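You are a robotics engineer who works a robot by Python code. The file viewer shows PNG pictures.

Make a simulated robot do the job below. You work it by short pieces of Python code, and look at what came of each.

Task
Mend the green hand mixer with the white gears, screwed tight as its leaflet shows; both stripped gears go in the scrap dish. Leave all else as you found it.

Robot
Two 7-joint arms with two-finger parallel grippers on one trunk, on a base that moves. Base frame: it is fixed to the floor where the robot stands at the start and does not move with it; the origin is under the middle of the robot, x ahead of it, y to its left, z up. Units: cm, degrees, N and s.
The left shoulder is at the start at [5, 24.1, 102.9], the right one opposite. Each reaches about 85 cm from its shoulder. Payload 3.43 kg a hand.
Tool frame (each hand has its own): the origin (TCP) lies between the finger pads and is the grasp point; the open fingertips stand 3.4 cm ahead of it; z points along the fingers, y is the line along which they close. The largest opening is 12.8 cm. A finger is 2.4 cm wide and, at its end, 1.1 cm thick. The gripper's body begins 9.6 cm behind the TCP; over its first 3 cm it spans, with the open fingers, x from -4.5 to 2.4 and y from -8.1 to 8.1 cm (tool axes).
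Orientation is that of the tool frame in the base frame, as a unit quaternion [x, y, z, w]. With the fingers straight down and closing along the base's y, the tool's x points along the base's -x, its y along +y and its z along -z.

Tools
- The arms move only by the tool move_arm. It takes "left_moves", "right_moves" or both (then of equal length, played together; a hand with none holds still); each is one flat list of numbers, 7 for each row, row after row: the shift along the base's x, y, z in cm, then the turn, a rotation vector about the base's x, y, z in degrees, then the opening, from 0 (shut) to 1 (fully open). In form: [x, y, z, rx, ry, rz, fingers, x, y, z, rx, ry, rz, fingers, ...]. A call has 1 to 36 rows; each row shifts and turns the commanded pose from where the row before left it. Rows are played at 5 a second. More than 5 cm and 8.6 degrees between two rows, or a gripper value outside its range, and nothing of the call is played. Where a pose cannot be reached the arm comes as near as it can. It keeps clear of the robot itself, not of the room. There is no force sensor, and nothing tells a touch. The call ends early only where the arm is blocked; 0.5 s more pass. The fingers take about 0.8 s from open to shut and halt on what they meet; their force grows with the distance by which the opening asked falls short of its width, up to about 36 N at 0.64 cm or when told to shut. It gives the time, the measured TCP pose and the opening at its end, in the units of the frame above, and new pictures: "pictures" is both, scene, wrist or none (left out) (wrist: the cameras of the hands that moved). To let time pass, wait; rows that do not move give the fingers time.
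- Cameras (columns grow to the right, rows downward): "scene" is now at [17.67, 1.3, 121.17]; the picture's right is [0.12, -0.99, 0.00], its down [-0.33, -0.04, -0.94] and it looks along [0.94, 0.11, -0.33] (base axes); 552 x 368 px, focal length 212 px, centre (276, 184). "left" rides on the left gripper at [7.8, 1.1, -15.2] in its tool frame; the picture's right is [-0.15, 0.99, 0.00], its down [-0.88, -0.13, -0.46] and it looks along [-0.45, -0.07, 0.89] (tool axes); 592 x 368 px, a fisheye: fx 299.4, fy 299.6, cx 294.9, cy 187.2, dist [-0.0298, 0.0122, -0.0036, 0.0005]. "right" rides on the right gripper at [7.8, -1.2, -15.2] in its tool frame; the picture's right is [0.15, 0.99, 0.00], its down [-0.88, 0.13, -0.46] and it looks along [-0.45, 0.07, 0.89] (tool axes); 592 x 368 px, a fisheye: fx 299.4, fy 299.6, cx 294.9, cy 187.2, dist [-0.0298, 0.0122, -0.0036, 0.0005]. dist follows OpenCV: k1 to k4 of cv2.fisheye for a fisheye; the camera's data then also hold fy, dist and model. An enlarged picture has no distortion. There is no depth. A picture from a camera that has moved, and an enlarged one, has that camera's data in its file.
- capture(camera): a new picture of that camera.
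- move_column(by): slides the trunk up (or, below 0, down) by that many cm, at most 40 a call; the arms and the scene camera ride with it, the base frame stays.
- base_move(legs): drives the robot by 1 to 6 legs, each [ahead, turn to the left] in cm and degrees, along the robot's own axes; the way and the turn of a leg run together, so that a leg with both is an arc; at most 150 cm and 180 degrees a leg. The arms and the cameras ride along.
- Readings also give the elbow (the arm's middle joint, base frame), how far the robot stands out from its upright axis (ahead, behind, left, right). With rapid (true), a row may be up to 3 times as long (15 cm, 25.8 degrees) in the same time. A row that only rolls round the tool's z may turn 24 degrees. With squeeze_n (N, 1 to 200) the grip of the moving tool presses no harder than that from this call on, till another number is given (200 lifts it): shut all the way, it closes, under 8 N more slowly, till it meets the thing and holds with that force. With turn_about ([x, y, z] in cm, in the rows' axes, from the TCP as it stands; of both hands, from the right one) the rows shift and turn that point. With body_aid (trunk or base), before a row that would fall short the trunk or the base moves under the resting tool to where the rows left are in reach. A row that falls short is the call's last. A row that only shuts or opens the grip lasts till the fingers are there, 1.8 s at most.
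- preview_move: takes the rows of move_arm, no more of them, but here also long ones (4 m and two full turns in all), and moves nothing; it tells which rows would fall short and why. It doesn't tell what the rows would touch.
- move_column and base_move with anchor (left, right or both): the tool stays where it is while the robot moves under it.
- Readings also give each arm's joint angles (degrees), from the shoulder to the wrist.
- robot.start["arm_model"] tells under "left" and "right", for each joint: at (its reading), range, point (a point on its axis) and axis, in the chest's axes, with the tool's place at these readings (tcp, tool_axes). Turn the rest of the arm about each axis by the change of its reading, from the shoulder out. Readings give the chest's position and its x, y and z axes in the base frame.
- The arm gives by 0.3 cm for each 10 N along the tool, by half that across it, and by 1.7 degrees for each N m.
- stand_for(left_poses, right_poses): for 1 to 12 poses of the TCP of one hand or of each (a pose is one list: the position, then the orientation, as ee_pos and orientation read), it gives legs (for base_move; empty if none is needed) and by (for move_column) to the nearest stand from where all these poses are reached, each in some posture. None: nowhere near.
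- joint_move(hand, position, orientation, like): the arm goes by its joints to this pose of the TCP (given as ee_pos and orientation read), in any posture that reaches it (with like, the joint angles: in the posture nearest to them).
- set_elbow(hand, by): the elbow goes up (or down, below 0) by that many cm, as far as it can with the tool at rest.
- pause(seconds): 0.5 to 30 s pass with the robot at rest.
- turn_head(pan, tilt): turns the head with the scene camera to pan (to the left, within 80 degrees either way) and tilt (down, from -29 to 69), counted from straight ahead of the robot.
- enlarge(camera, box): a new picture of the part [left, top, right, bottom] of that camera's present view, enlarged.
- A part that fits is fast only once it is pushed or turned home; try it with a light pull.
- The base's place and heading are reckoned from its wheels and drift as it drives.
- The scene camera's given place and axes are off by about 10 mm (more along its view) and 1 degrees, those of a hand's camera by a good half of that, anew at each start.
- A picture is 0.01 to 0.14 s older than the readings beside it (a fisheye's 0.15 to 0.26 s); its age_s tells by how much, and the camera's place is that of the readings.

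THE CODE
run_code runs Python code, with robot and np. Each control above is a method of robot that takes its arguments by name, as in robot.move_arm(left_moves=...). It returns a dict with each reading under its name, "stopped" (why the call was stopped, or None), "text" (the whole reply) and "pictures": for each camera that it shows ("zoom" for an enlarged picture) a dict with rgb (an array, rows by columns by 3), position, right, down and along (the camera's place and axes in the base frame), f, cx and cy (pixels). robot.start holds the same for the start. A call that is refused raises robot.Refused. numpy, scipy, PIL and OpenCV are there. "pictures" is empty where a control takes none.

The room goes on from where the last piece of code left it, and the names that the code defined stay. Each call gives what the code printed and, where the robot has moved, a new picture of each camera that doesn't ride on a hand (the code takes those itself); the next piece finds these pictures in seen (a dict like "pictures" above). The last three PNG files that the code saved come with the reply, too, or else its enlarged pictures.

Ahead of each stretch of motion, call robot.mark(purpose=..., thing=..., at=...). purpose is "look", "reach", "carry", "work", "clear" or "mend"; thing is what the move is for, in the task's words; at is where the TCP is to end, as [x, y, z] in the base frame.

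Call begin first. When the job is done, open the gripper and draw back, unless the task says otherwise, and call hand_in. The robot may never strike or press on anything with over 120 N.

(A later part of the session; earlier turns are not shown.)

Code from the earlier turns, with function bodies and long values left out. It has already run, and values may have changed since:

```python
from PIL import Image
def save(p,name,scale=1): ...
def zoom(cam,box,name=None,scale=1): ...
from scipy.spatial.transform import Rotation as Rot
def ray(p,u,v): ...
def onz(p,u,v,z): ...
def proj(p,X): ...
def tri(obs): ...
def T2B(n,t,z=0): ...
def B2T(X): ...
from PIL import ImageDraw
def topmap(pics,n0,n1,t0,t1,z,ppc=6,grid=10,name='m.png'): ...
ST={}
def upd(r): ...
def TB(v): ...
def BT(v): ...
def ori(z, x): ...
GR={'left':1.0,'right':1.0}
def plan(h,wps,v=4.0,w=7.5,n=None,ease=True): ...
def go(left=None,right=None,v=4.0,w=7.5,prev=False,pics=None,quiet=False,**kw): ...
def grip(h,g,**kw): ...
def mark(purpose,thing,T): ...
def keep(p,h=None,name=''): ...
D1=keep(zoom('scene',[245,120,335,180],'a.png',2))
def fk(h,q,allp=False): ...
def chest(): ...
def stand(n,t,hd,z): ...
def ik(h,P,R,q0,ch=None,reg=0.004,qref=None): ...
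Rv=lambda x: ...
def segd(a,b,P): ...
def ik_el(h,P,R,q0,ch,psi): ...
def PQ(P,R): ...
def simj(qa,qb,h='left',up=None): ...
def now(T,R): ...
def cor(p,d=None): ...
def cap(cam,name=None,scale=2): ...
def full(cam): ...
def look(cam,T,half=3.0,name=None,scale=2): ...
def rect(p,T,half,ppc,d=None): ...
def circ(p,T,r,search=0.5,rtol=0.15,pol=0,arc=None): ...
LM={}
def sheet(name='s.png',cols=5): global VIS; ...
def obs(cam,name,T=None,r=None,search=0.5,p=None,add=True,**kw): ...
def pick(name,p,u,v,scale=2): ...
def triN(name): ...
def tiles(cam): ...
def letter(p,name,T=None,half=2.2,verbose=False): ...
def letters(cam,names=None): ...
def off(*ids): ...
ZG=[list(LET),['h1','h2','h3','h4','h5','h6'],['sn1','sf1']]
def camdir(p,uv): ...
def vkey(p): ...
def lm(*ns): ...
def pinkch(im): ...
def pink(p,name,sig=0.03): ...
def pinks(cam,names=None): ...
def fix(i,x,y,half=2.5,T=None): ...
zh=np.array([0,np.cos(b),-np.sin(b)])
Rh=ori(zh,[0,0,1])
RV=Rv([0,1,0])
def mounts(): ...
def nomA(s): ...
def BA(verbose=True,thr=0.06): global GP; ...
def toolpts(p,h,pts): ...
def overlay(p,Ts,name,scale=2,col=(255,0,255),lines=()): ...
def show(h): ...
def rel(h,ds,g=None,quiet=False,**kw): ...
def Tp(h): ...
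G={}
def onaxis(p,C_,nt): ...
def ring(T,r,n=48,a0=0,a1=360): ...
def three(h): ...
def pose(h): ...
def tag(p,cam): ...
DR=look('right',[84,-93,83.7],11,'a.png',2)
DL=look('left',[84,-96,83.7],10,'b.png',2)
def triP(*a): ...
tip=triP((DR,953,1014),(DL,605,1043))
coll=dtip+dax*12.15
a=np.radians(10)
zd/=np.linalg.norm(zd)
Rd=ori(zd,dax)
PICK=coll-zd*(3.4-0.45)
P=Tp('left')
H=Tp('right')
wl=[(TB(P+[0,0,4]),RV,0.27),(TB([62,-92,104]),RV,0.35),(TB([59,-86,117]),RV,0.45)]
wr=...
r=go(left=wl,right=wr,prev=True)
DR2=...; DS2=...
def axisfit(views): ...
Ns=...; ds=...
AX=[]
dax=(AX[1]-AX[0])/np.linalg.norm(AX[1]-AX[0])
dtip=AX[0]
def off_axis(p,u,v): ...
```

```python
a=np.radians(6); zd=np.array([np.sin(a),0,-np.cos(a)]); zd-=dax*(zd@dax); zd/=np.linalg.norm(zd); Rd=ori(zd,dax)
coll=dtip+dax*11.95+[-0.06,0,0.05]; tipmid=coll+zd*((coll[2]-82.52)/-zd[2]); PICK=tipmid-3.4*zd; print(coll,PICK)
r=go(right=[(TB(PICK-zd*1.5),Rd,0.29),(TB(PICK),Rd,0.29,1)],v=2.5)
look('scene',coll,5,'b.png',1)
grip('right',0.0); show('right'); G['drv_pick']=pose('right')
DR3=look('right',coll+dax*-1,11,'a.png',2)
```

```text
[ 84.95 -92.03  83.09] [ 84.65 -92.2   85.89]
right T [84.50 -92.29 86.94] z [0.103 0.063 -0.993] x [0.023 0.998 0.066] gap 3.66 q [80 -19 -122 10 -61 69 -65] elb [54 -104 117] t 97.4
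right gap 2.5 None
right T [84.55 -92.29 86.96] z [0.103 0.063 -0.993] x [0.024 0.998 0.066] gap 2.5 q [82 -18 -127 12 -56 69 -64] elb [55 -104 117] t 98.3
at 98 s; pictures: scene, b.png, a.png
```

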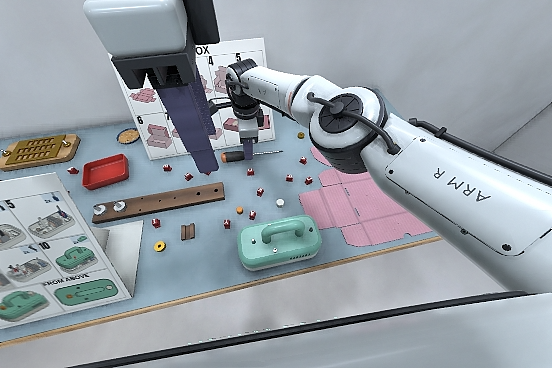

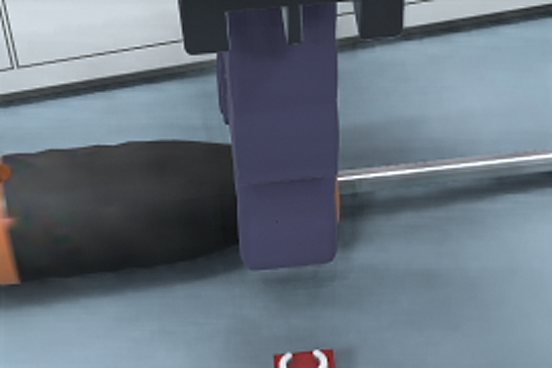

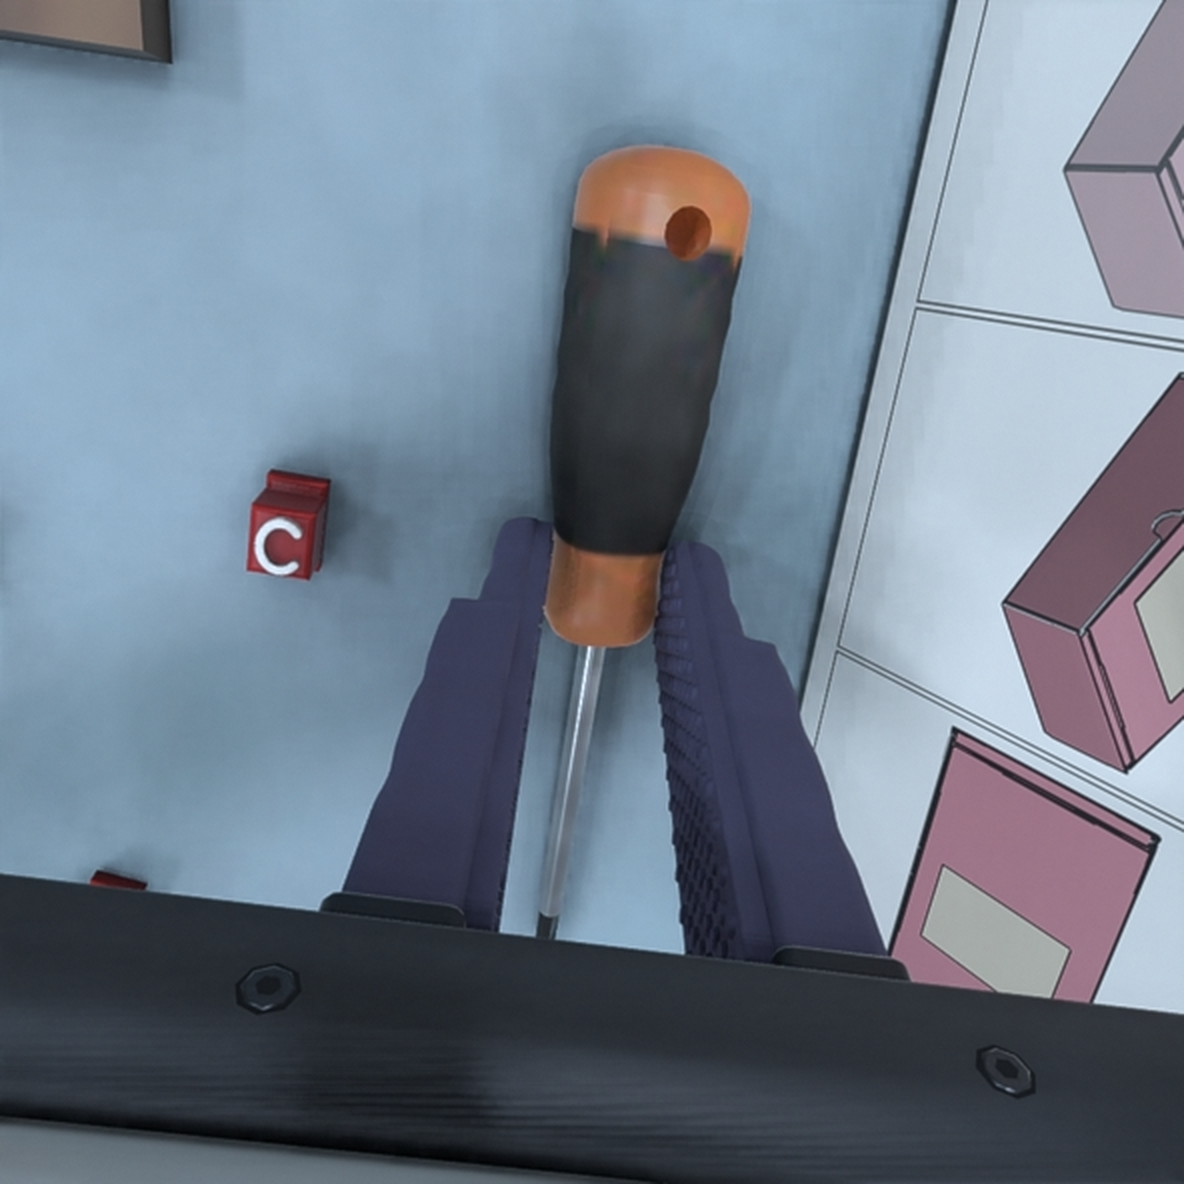

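```python
print(r['text'][:600])
a=np.radians(10.5); zd=np.array([np.sin(a),0,-np.cos(a)]); zd-=dax*(zd@dax); zd/=np.linalg.norm(zd); Rd=ori(zd,dax)
tipmid=coll+zd*((coll[2]-82.62)/-zd[2]); PICK=tipmid-3.4*zd; print(PICK)
r=go(right=[(TB(PICK),Rd,0.27)],v=0.7,w=2,prev=True)
if 'every row is in reach' in r['text']:
    mark('mend','the screwdriver (grip it lower)',PICK)
    grip('right',0.27)
    r=go(right=[(TB(PICK),Rd,0.27)],v=0.7,w=2.5); print(r['text'][:300])
    look('scene',coll,5,'b.png',1)
```

```text
time_s: 97.4
left_ee_pos: [88.82, -54.91, 116.87]
left_orientation: [0.546, 0.838, -0.003, 0.0]
left_finger_gap: 5.81
left_joint angles: [110.6, 23.0, -79.5, 103.7, 113.7, -102.5, -0.9]
left_elbow: [74.97, -29.1, 133.01]
right_ee_pos: [114.52, -50.4, 86.94]
right_orientation: [0.556, 0.829, 0.06, 0.001]
right_finger_gap: 3.66
right_joint angles: [80.5, -18.6, -122.5, 10.1, -61.4, 69.3, -64.8]
right_elbow: [91.79, -73.24, 116.65]
right hand out of reach, approached as far as the arm can: row 4 (row 4: the arm is stretched; short by 0.9 cm and 0.0 degrees)
right joints allow a turn about the too
[ 84.42 -92.19  85.96]
4 rows every row is in reach
right gap 3.52 None
right T [84.57 -92.23 85.96] z [0.181 0.059 -0.982] x [0.019 0.998 0.064] gap 3.46 q [87 -11 -126 33 -64 58 -52] elb [56 -108 119] t 100.0
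time_s: 100.0
left_ee_pos: [88.8, -54.91, 116.89]
left_orientation: [0.546, 0.838, -0.004, 0.0]
left_finger_gap: 5.81
left_joint angles: [111.1, 22.8, -79.2, 103.1, 114.2, -103.1, -1.1]
left_elbow: [74.86, -29.36, 132.75]
right_ee_pos: [114.5, -50.11, 85.96]
right_orientation: [0.554, 0.827, 0.093,
at 100 s; pictures: scene, b.png
```

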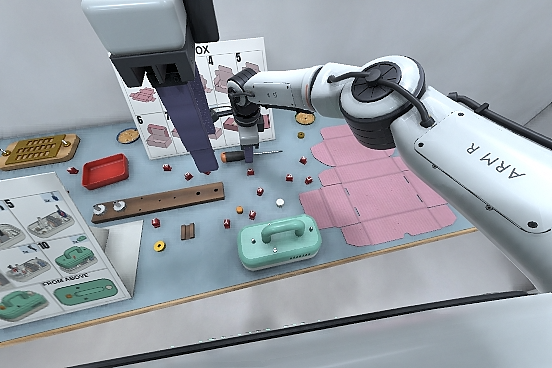

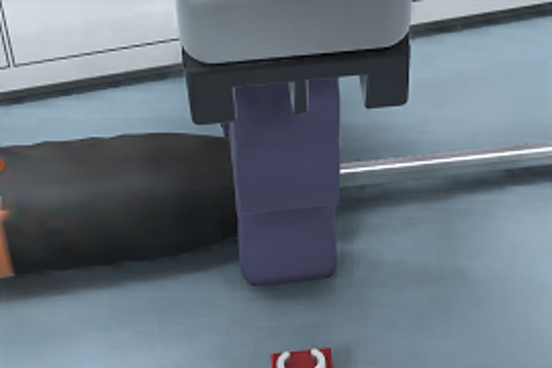

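```python
def warn(r):
    for ln in r['text'].split('\n'):
        if any(k in ln for k in('out of reach','short','blocked','bump','stopped')): print('!!',ln)
_ma=robot.move_arm
def upd(r):
    for k,v in r.items():
        if k not in('pictures','text'): ST[k]=v
    warn(r); return r
grip('right',0.0); G['drv_pick']=pose('right'); show('right')
Rho=ori([0,1,0],[0,0,1]); HO=np.array([62,-98,104.]); RV2=Rv([0.02,-1,0])
P=Tp('right')
wr=[(TB(P+[-0.4,0,2.5]),Rd,0,2),(TB([79,-94,96]),Rot.concatenate([Rd,Rho]).mean([0.85,0.15]),0),(TB(HO),Rho,0)]
wl=[(TB([60,-90,120]),Rv([1,0,0]),0.42),(TB([62,-95,121]),RV2,0.42)]
r=go(left=wl,right=wr,w=8.2,prev=True)
if 'every row is in reach' in r['text']:
    mark('carry','the screwdriver',HO)
    go(left=wl,right=wr,w=8.2)
    HR=look('right',[62,-95,101],12,'a.png',2); HL=look('left',[62,-95,106],8,'b.png',2); HS=look('scene',[62,-95,103],13,'c.png',2)
```

```text
right gap 2.71 None
right T [84.43 -92.11 85.91] z [0.188 0.057 -0.980] x [0.019 0.998 0.062] gap 2.71 q [87 -10 -127 34 -64 57 -51] elb [56 -108 119] t 100.8
23 rows left hand would fall short: row 22, 23 (row 22: joint 6, 7 at its end (1 is at the shoulder); short by 0.4 cm and 5.0 degrees; another posture of the arm reaches the last pose; with body_aid the robot looks for a place from which the rows are in reach)
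at 101 s; pictures: scene
```

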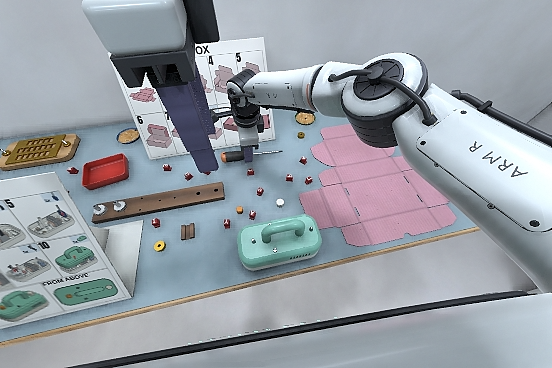

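```python
wl=[(TB([60,-89,120.5]),RV,0.42),(TB([62,-95,121]),RV,0.42)]
r=go(left=wl,right=wr,w=8.2,prev=True)
if 'every row is in reach' in r['text']:
    mark('carry','the screwdriver',HO)
    go(left=wl,right=wr,w=8.2)
    HR=look('right',[62,-95,101],12,'a.png',2); HL=look('left',[62,-95,106],8,'b.png',2); HS=look('scene',[62,-95,103],13,'c.png',2)
```

```text
15 rows every row is in reach
left T [62.05 -95.01 120.97] z [-0.000 -0.005 -1.000] x [0.002 1.000 -0.005] gap 5.38 q [118 5 -83 78 116 -104 -8] elb [56 -66 137] t 104.3
right T [62.11 -98.17 103.85] z [-0.001 1.000 0.005] x [0.005 -0.005 1.000] gap 2.69 q [54 57 -77 102 -11 50 -107] elb [39 -139 112] t 104.3
at 104 s; pictures: scene, a.png, b.png, c.png
```

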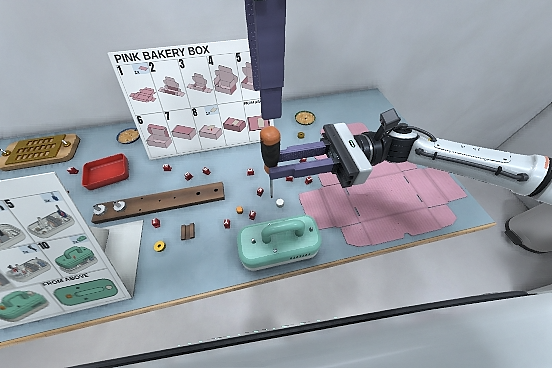

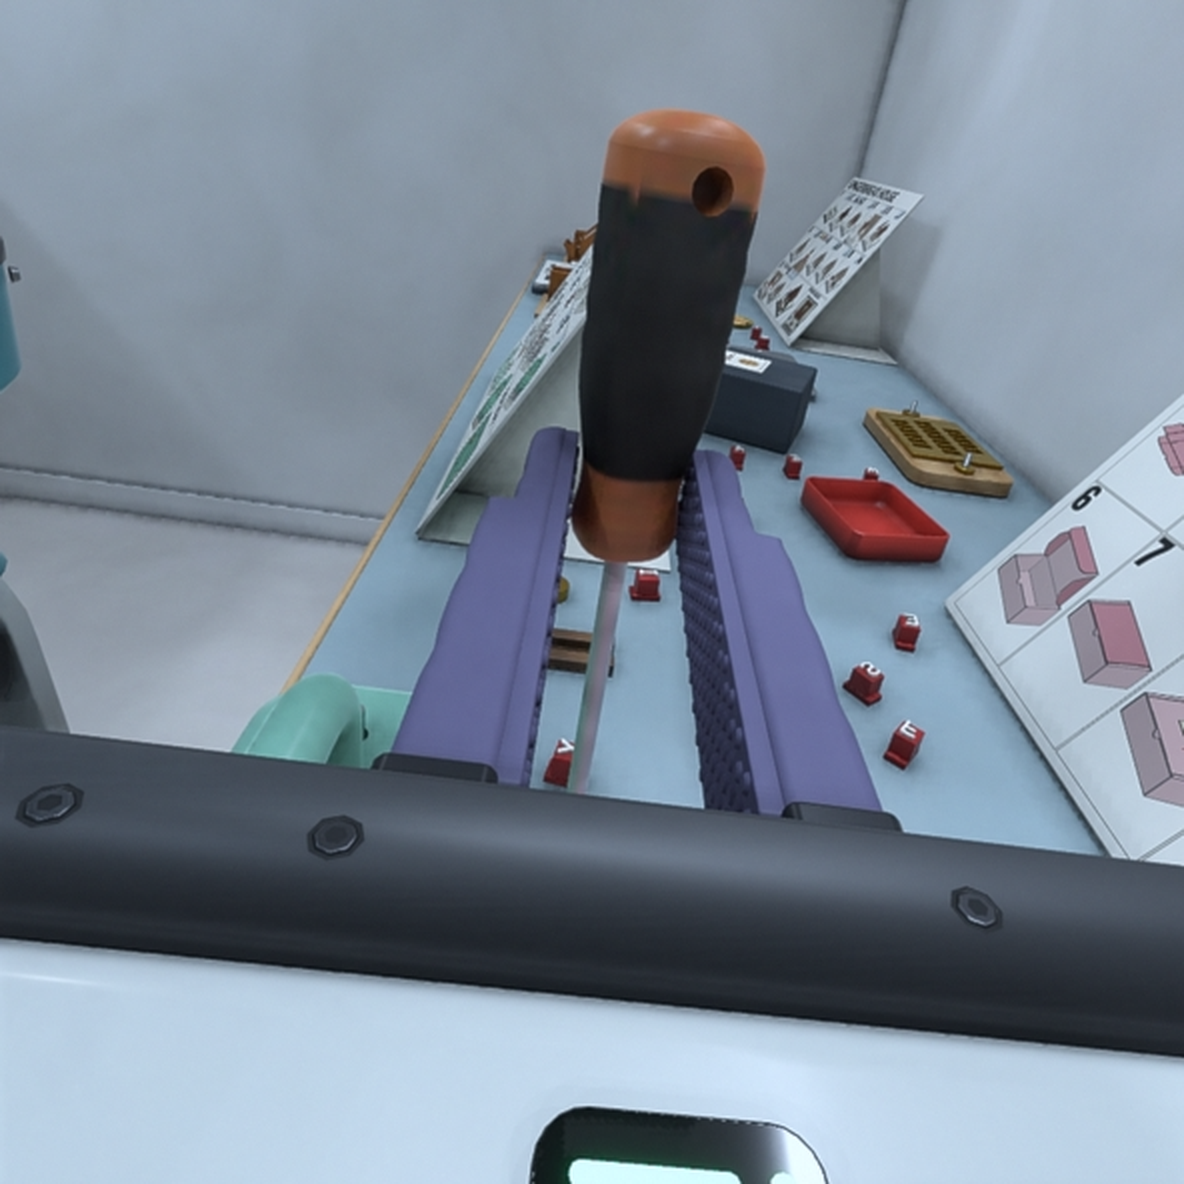

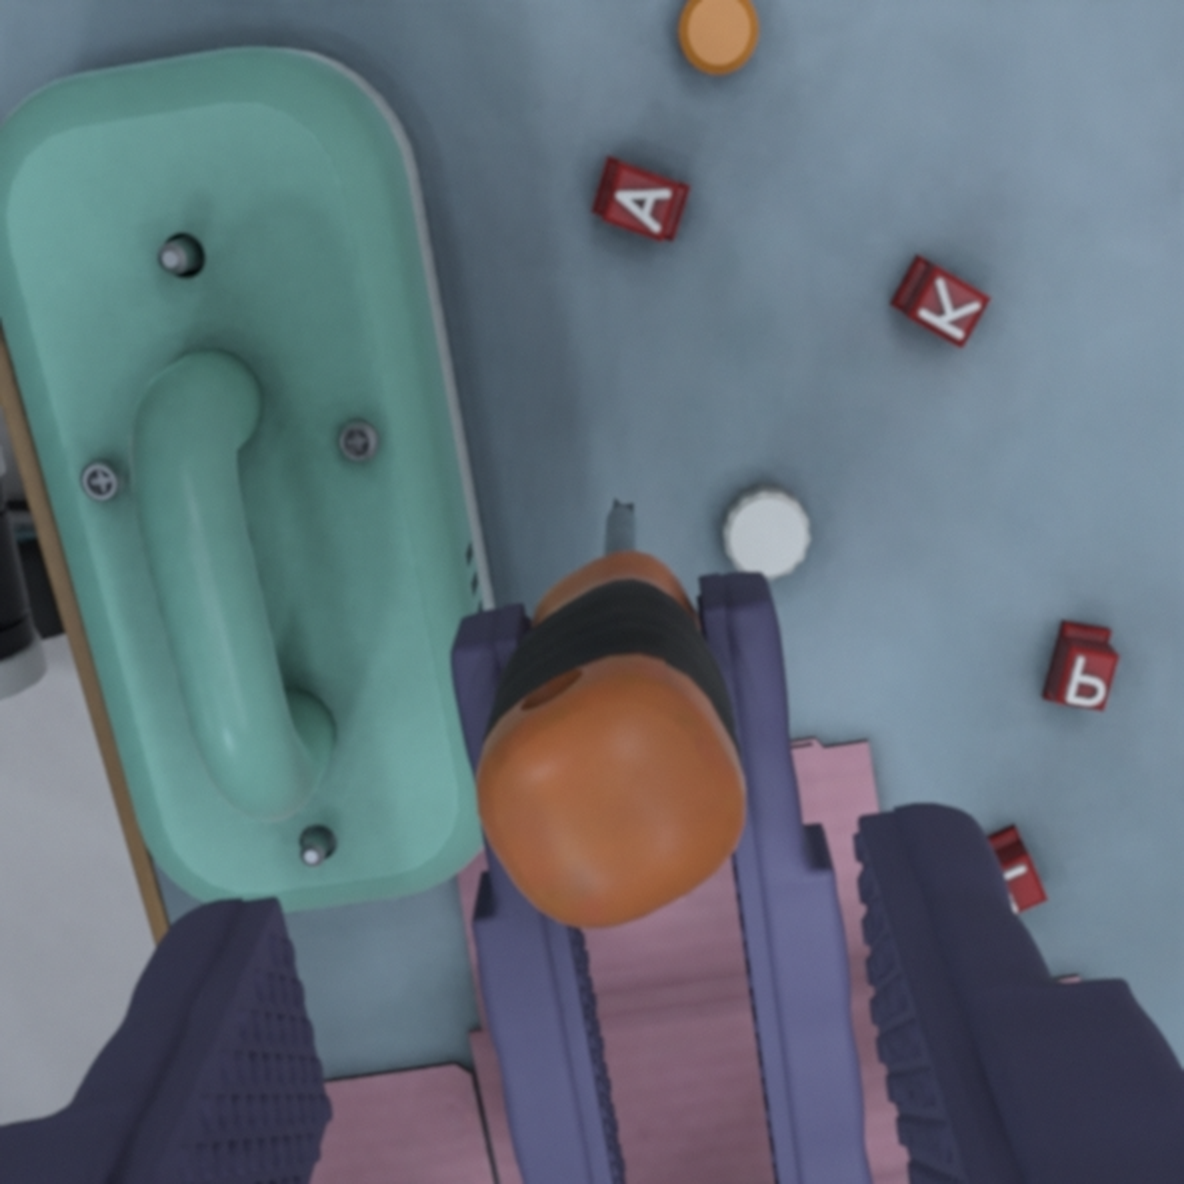

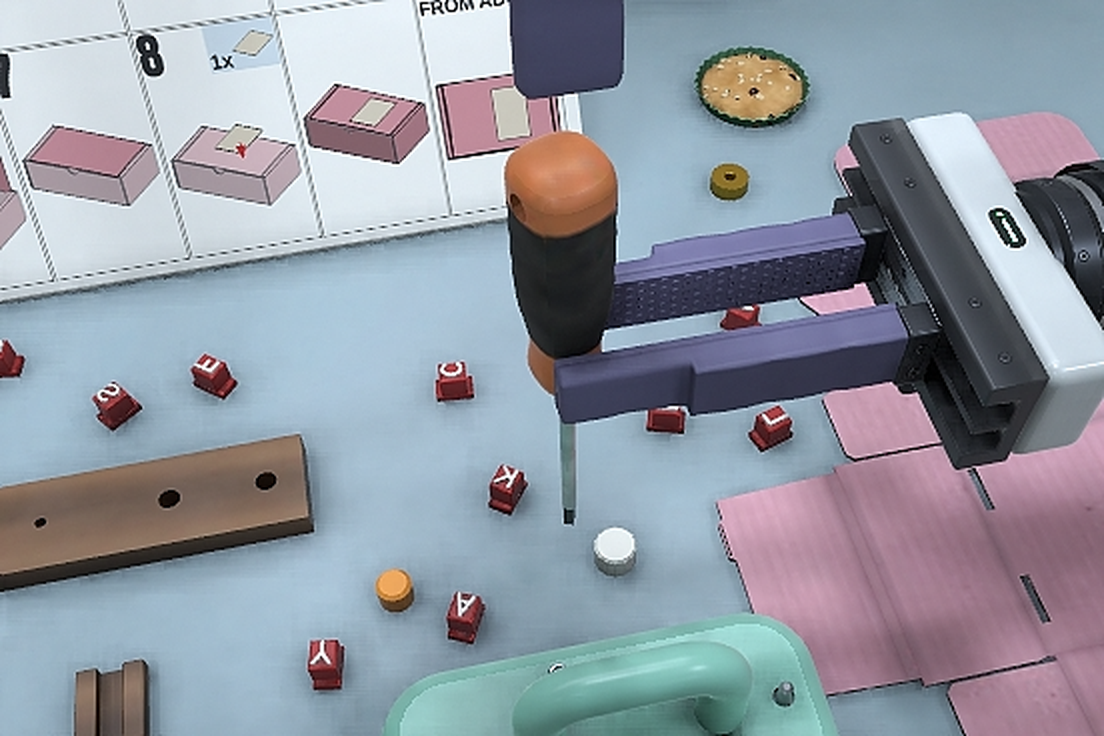

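```python
a1=look('scene',[62,-95,92.5],2,'a.png',1); a2=look('left',[62,-95,92.5],2,'b.png',1)
Ns,ds,_=axisfit([(HR,(685,150),(577,790)),(HS,(561,190),(569,512)),(HL,(611,790),(622,510))])
AX=[]
for z in(92,111):
    x,res,*_=np.linalg.lstsq(Ns[:,:2],ds-Ns[:,2]*z,rcond=None); AX.append(np.array([*x,z])); print(AX[-1],Ns@AX[-1]-ds)
p=look('left',[62,-95,111.3],3)
im=Image.fromarray(rect(p,[AX[1][0],AX[1][1],111.3],2.5,120)); d=ImageDraw.Draw(im); d.line([290,300,310,300],fill='yellow'); d.line([300,290,300,310],fill='yellow'); im.save('c.png')
print(triP((HS,569,523),(HL,623,501)))
```

```text
[ 62.18 -95.48  92.  ] [-0.06 -0.01 -0.06]
[ 62.15 -95.55 111.  ] [-0.03 -0.   -0.03]
(array([ 62.24, -95.52,  91.83]), [0.05, 0.05])
at 104 s; pictures: a.png, b.png, c.png
```

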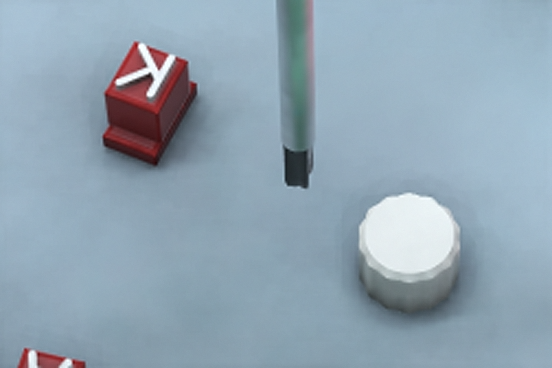

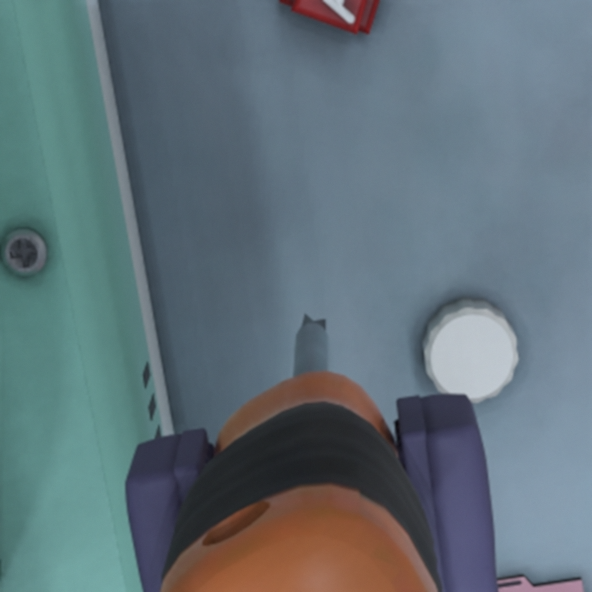

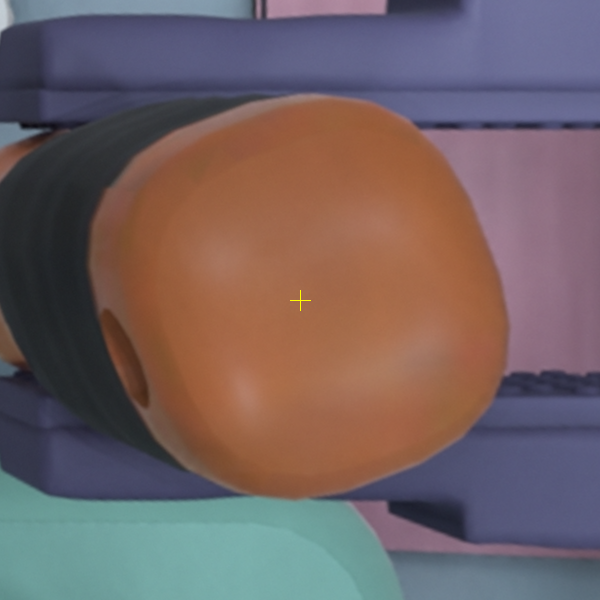

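```python
def Ryaw(deg): return Rot.from_euler('z',deg,degrees=True)*RV
cx_=np.array([62.15,-95.54,0])
wl=[(TB(cx_+[0,0,117]),Ryaw(-45),0.4),(TB(cx_+[0,0,111]),Ryaw(-68),0.36),(TB(cx_+[0,0,109.3]),Ryaw(-68),0.36,1.5)]
r=go(left=wl,prev=True)
if 'every row is in reach' in r['text']:
    mark('reach','the screwdriver (handle, for the hand-over)',cx_+[0,0,109.3])
    go(left=wl); show('right')
    look('right',[62,-95.5,108],6,'a.png',1); look('left',[62,-95.5,108],6,'b.png',1)
```

```text
12 rows every row is in reach
left T [61.96 -95.57 109.42] z [0.001 -0.000 -1.000] x [0.924 0.382 0.000] gap 4.65 q [104 7 -86 89 104 -95 -70] elb [59 -66 130] t 107.1
right T [62.11 -98.14 103.83] z [-0.001 1.000 0.003] x [0.006 -0.003 1.000] gap 2.69 q [54 57 -77 101 -11 50 -108] elb [39 -139 112] t 107.1
at 107 s; pictures: scene, a.png, b.png
```

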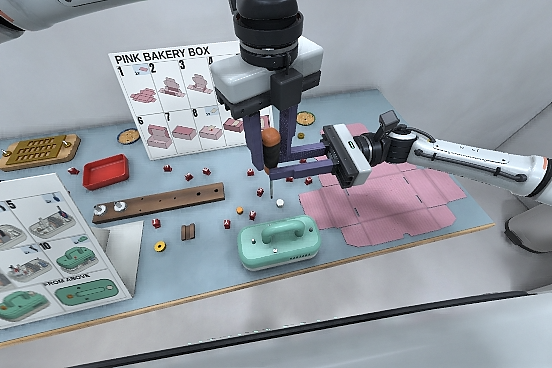

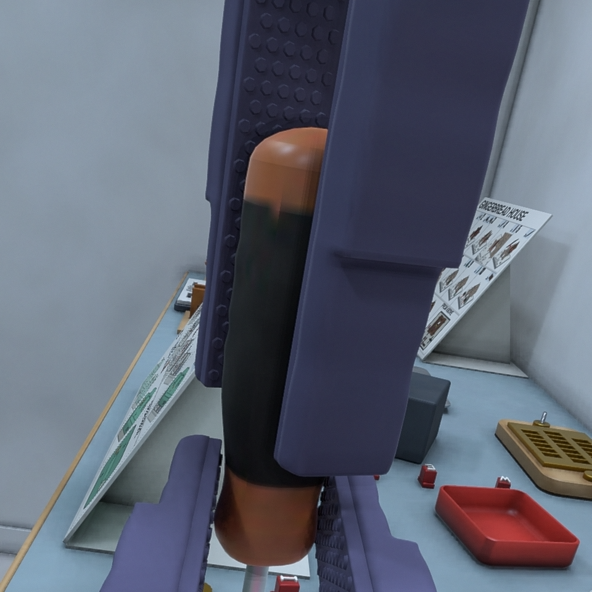

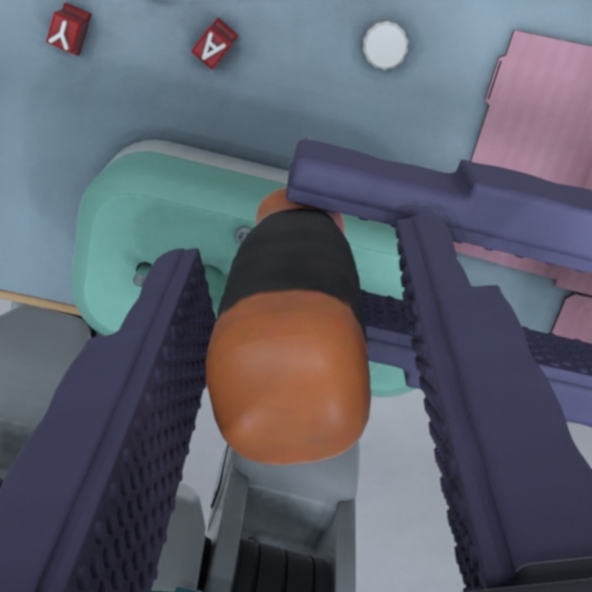

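```python
p=look('left',[62,-95.5,108],6); 
def plane(p,a,b,scale=2):
    f=lambda x:np.array(x)/scale-(0.25 if scale==2 else 0)
    o,d1=ray(cor(p),*f(a)); _,d2=ray(cor(p),*f(b)); n=np.cross(d1,d2); n/=np.linalg.norm(n); return BT(n),n@o
n_,d_=plane(p,(288.5,385),(299.5,210),1)
N2=np.r_[Ns,[n_]];d2=np.r_[ds,d_]
for z in(104,111):
    x,*_=np.linalg.lstsq(N2[:,:2],d2-N2[:,2]*z,rcond=None); print(x,N2@[*x,z]-d2)
d=np.r_[x,0]-Tp('left'); d[2]=0; print(d)
rel('left',[d])
grip('left',0.0); show('left'); show('right')
G['ho_left']=pose('left'); G['ho_right']=pose('right')
```

```text
[ 62.15 -95.42] [-0.03  0.1  -0.07  0.11]
[ 62.14 -95.45] [-0.02  0.09 -0.05  0.1 ]
[0.18 0.12 0.  ]
left T [62.24 -95.30 109.51] z [0.001 -0.000 -1.000] x [0.924 0.383 0.001] gap 4.65 q [104 7 -86 89 104 -95 -70] elb [59 -66 130] t 107.7
left gap 2.89 None
left T [62.26 -95.30 109.50] z [0.001 -0.000 -1.000] x [0.924 0.383 0.001] gap 2.89 q [104 7 -86 89 104 -95 -70] elb [59 -66 130] t 108.4
right T [62.15 -98.15 103.85] z [0.000 1.000 0.003] x [0.006 -0.003 1.000] gap 2.69 q [54 57 -77 101 -11 50 -108] elb [39 -139 112] t 108.4
at 108 s; pictures: scene, 388_zoom.png
```

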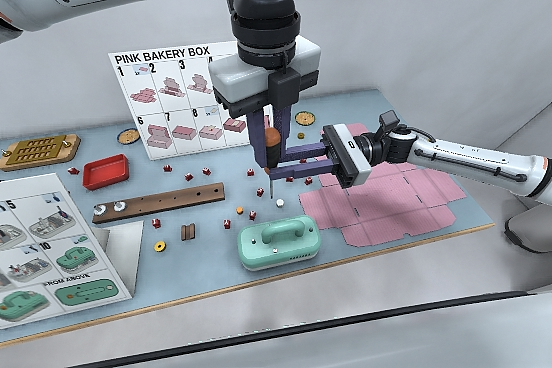

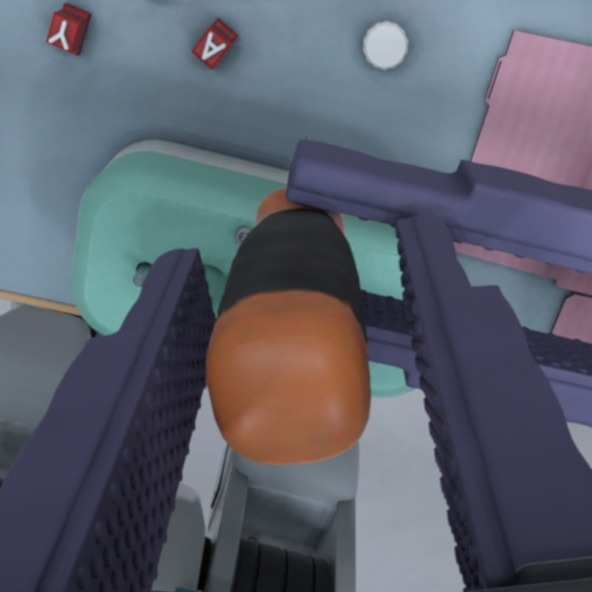

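```python
HOLD=np.array([53.6,-101.8,84.8]); P=Tp('right'); Lp=Tp('left')
wr=[(TB(P+[0,-6,0]),Rho,0.5),(TB([55,-110,92]),Rh,0.88),(TB(HOLD-zh*5+[0,0,0.2]),Rh,0.88),(TB(HOLD),Rh,0.88,2.2)]
wl=[(TB(Lp+[0,0,0.3]),Ryaw(-88),0),(TB([58,-94.2,110]),Ryaw(-150),0),(TB([56.52,-93.77,108.6]),Ryaw(-170),0)]
r=go(left=wl,right=wr,prev=True)
if 'every row is in reach' in r['text']:
    mark('clear','the screwdriver (right hand lets go)',P+[0,-6,0]); grip('right',0.42)
    mark('carry','the screwdriver, to the far screw',[56.52,-93.77,108.6])
    go(left=wl,right=wr)
    mark('work','hold the mixer by its lower housing',HOLD); grip('right',0); show('right'); show('left')
    tp=toolpts(full('left'),'left',[[0,0,17.6]])[0]
    A_=look('right',tp-[0,0,0.6],2,'a.png',2); B_=look('left',tp-[0,0,0.6],2,'b.png',2); C__=look('scene',tp-[0,0,0.6],2,'c.png',2)
```

```text
15 rows every row is in reach
right gap 5.39 None
left T [56.67 -93.83 108.44] z [0.002 -0.006 -1.000] x [0.167 -0.986 0.006] gap 2.89 q [97 9 -79 104 100 -100 -161] elb [59 -64 127] t 112.6
right T [53.65 -101.73 84.81] z [-0.005 0.945 -0.328] x [-0.002 0.328 0.945] gap 11.3 q [43 61 -89 100 -26 42 -119] elb [35 -140 110] t 112.6
right gap 9.17 None
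right T [53.65 -101.75 84.81] z [-0.005 0.945 -0.328] x [-0.003 0.328 0.945] gap 9.17 q [43 61 -89 100 -26 42 -119] elb [35 -140 110] t 113.7
left T [56.65 -93.84 108.46] z [0.003 -0.005 -1.000] x [0.169 -0.986 0.006] gap 2.89 q [97 9 -79 104 100 -100 -161] elb [60 -65 127] t 113.7
at 114 s; pictures: scene, a.png, b.png, c.png
```

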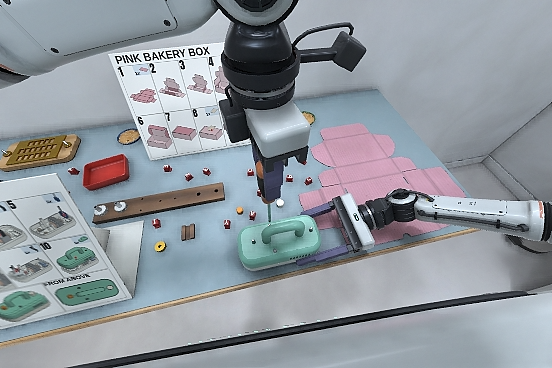

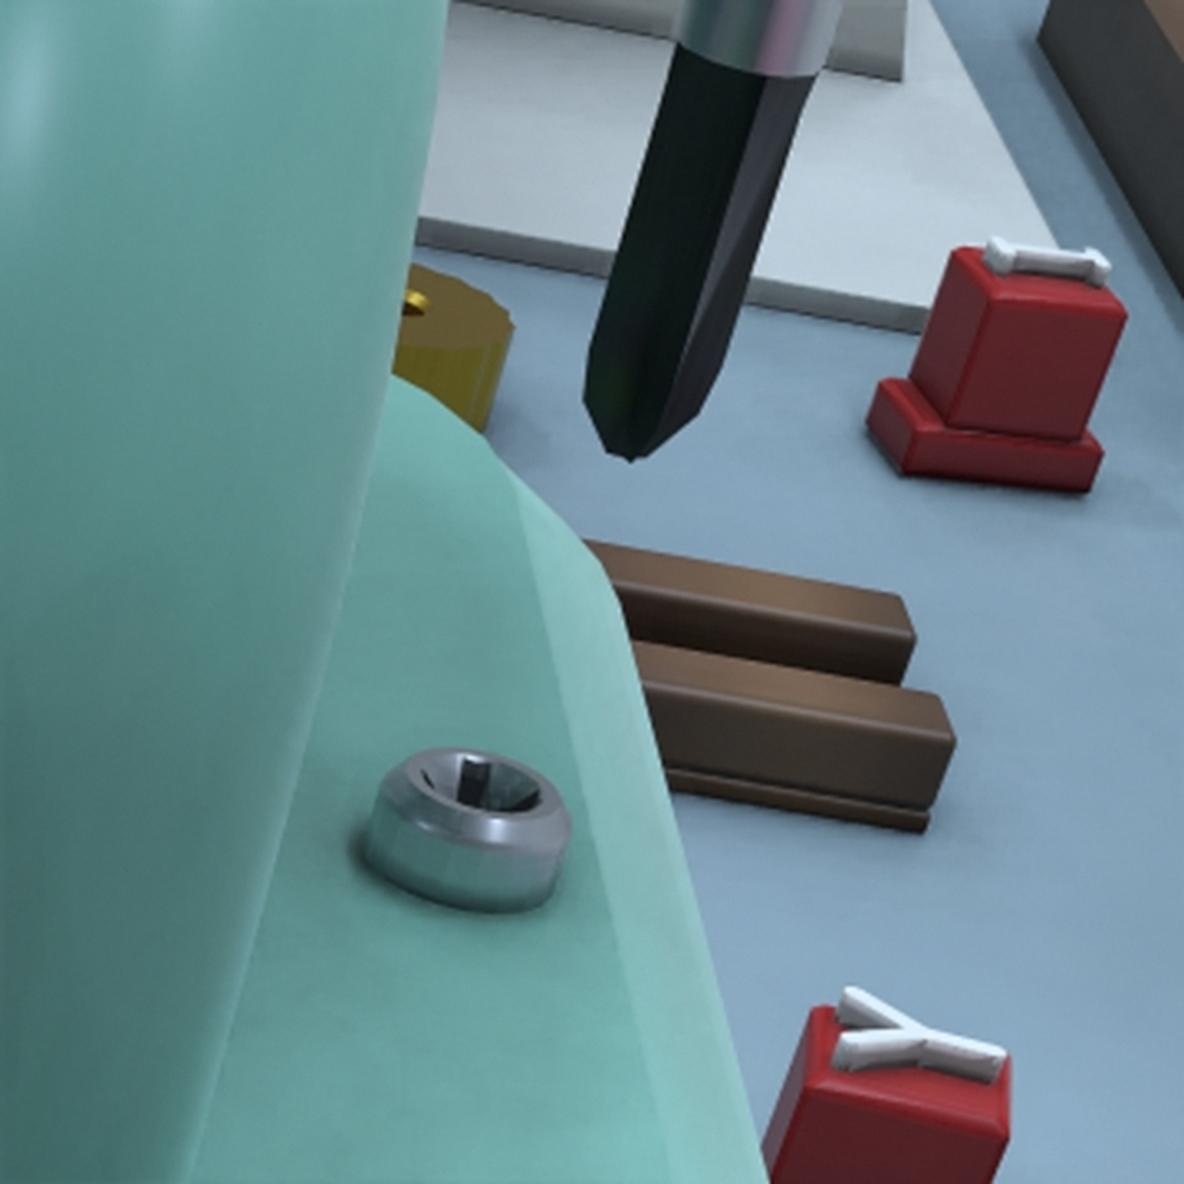

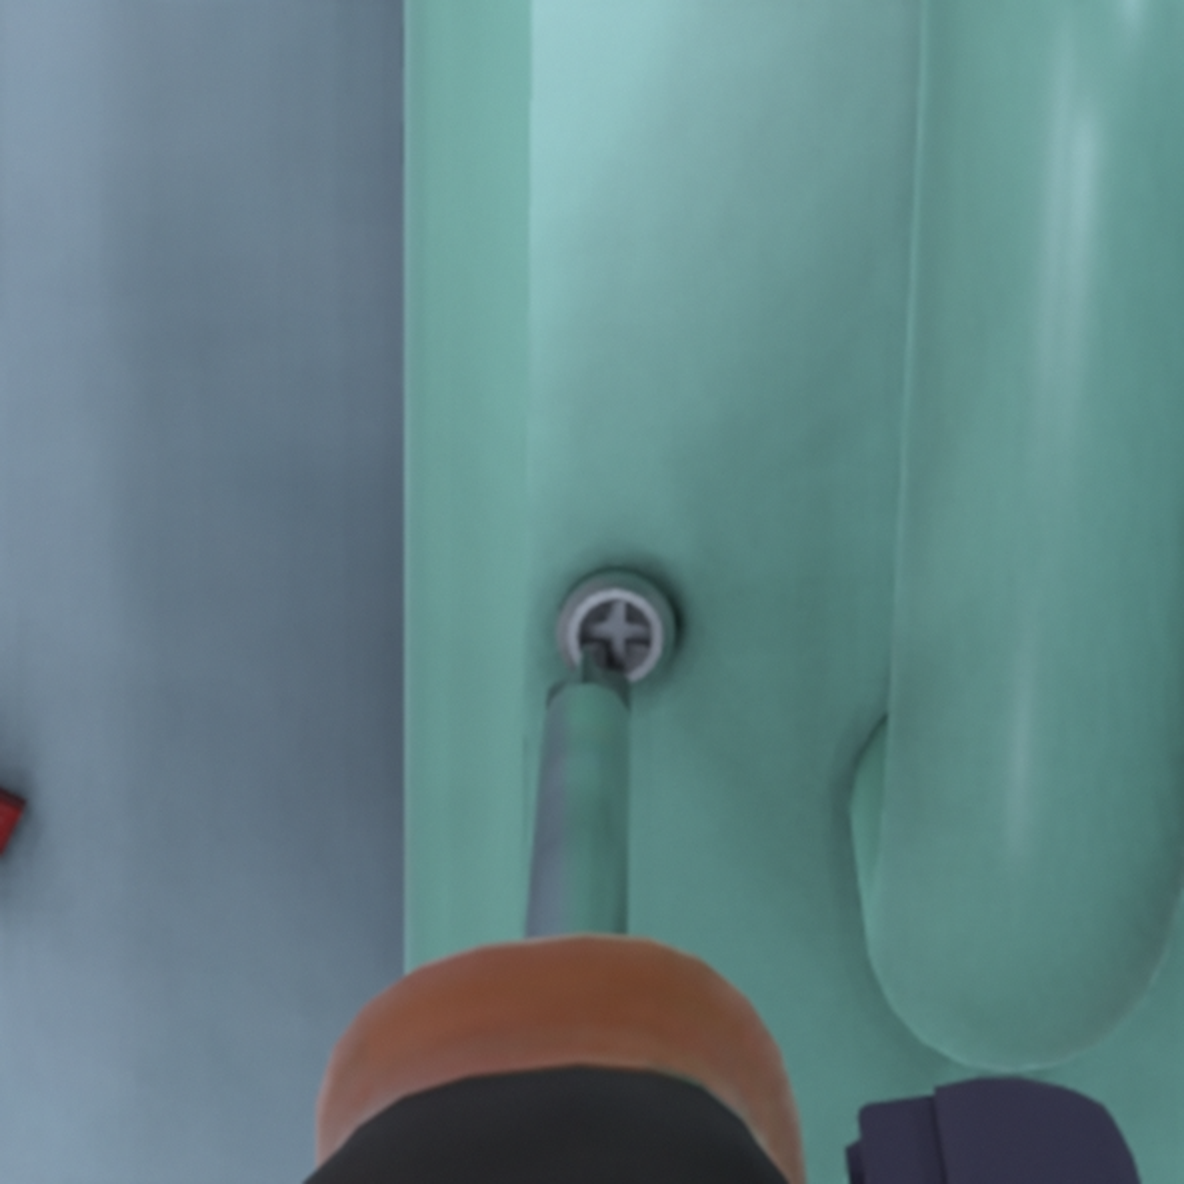

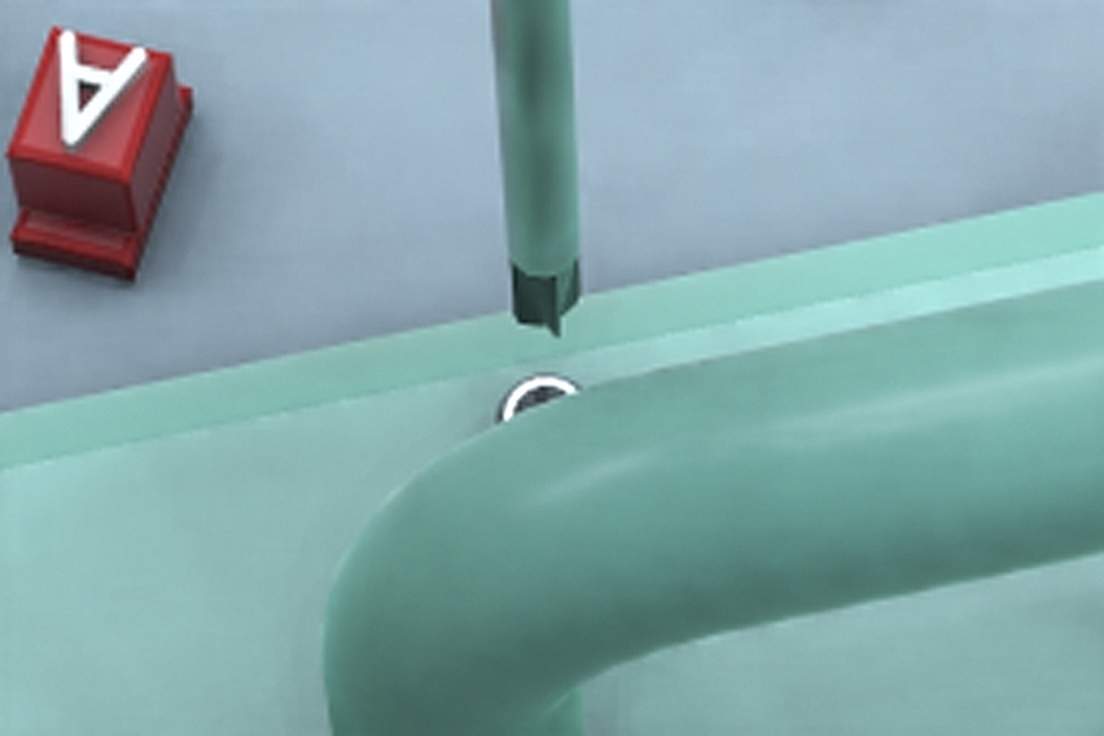

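```python
for n in('sn','sf'): LM[n+'4']=dict(LM[n+'3'])
ZG.append(['sn4','sf4'])
obs('right','sf4',r=0.287,rtol=0.05,search=0.5);obs('right','sn4',r=0.287,rtol=0.05,search=0.5);obs('left','sf4',r=0.287,rtol=0.05,search=0.4);obs('scene','sn4',r=0.287,rtol=0.05,search=0.4);obs('left','sn4',r=0.287,rtol=0.05,search=0.4)
sheet('c.png')
def tipfit(rp,ruv,others):
    o,d=ray(cor(rp),ruv[0]/2-.25,ruv[1]/2-.25); o=BT(o); d=BT(d); A=[np.eye(3)-np.outer(d,d)]; b=[A[0]@o]
    for p,a,b_ in others:
        n,dd=plane(p,a,b_); A.append(n[None]); b.append([dd])
    A=np.concatenate(A);b=np.concatenate(b); X=np.linalg.lstsq(A,b,rcond=None)[0]; return X,A@X-b
X,e=tipfit(A_,(628,459),[(C__,(533,0),(545,270)),(B_,(577,935),(589,700))]); print('tip',X,e)
p,R=pose('left'); TIP=R.inv().apply(TB(X)-p); print('tool frame',TIP)
print(triN('sf4'),triN('sn4'))
def wings(T,ang,r=0.27):
    return [np.array([T+[0.06*np.cos(a),0.06*np.sin(a),0],T+[r*.9*np.cos(a),r*.9*np.sin(a),0.3],T+[r*np.cos(a),r*np.sin(a),0.5],T+[r*np.cos(a),r*np.sin(a),1.55]]) for a in np.radians(ang+np.arange(4)*90)]
overlay(A_,[X],'a.png',lines=wings(X,10)); overlay(C__,[X],'b.png',lines=wings(X,10))
```

```text
117 right sf4 [ 56.6  -93.68  89.44] r 0.288 s 3.88
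118 right sn4 [ 50.78 -93.67  89.42] r 0.284 s 3.69
119 left sf4 [ 56.54 -93.49  89.44] r 0.282 s 3.51
120 scene sn4 [ 50.74 -93.8   89.42] r 0.288 s 3.9
121 left sn4 [ 50.72 -93.46  89.42] r 0.282 s 2.49
tip [ 56.73 -93.9   91.  ] [-0.03  0.01 -0.   -0.01 -0.03]
tool frame [-0.03 -0.03 17.47]
(array([ 56.59, -93.48,  89.36]), [0.05, 0.05]) (array([ 50.75, -93.65,  89.46]), [0.06, 0.16, 0.17])
at 114 s; pictures: c.png, a.png, b.png
```

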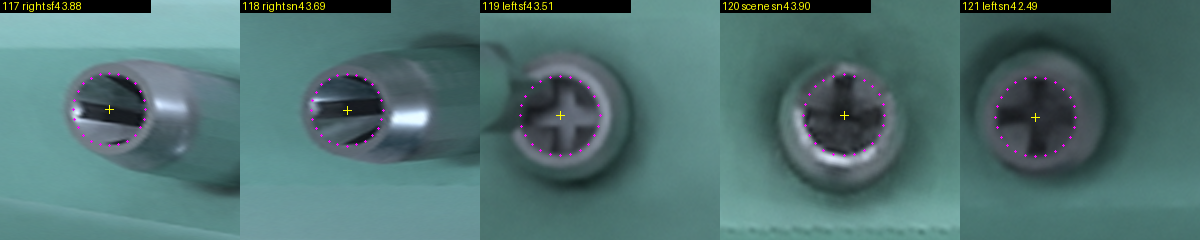

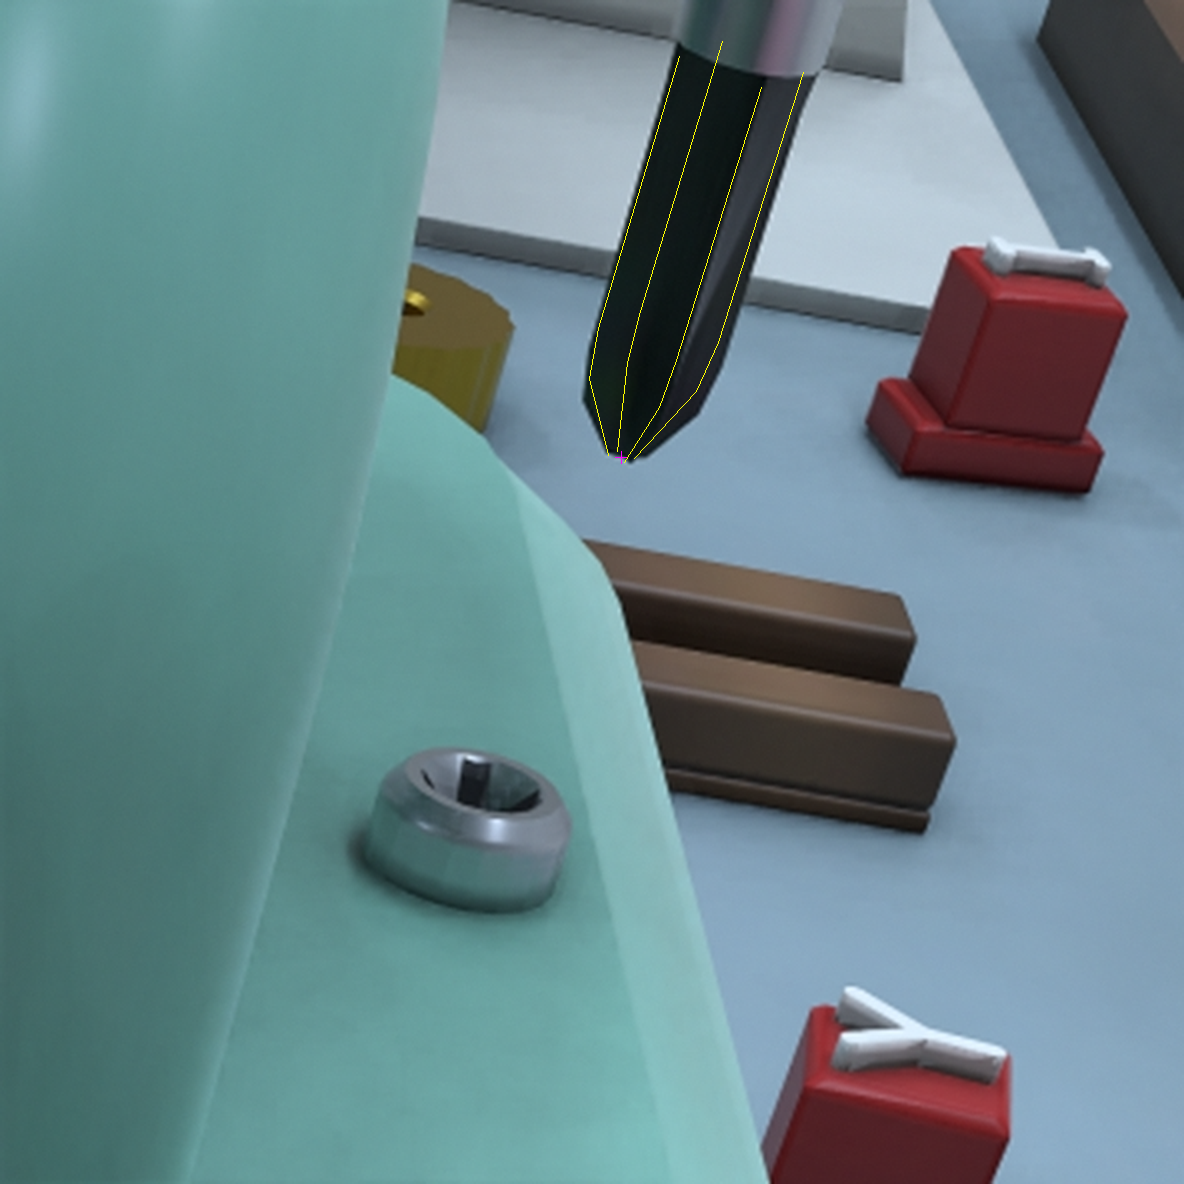

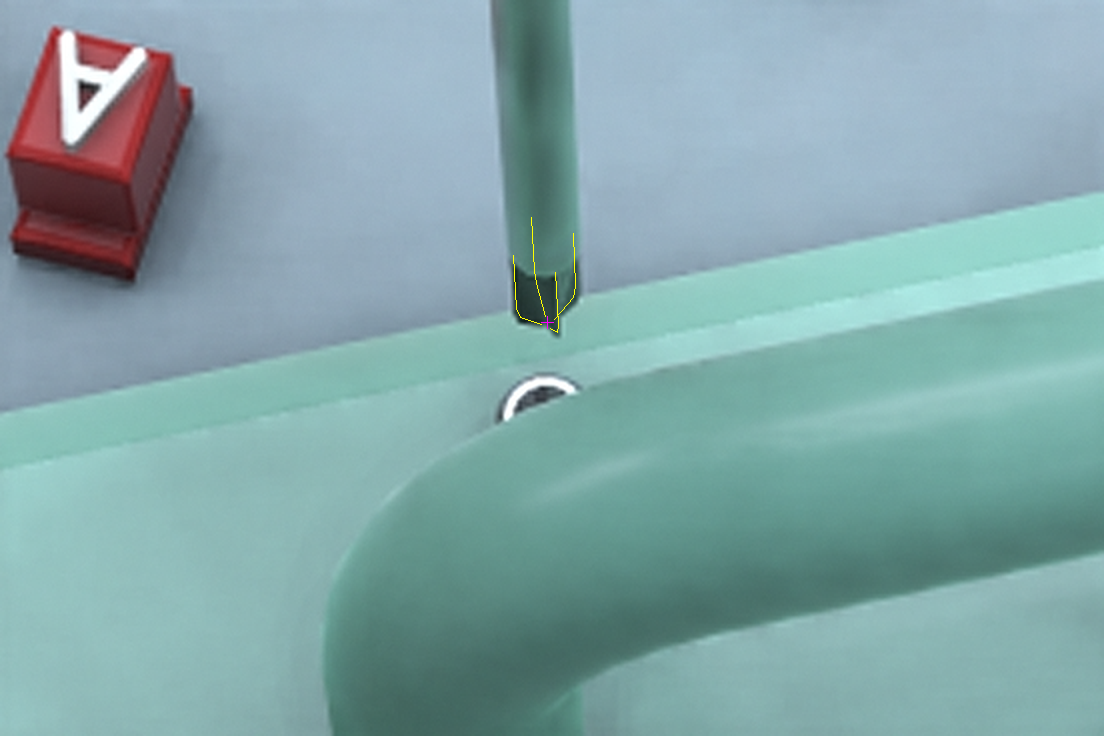

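```python
letters('left',['A','Y','K','C','P','E2','S','I']); letters('right',['A','K','P','L']); letters('scene',['A','Y','K','C','E2','S','I'])
obs('left','h1',r=0.55);obs('left','h2',r=0.55);obs('scene','h1',r=0.55);obs('scene','h2',r=0.55)
sheet('a.png',7)
```

```text
140 left h1 [ 73.11 -80.88  83.49] r 0.553 s 4.08
141 left h2 [ 73.09 -75.85  83.48] r 0.553 s 4.16
142 scene h1 [ 73.09 -81.19  83.49] r 0.561 s 4.97
143 scene h2 [ 73.07 -76.17  83.48] r 0.56 s 4.95
at 114 s; pictures: a.png
```

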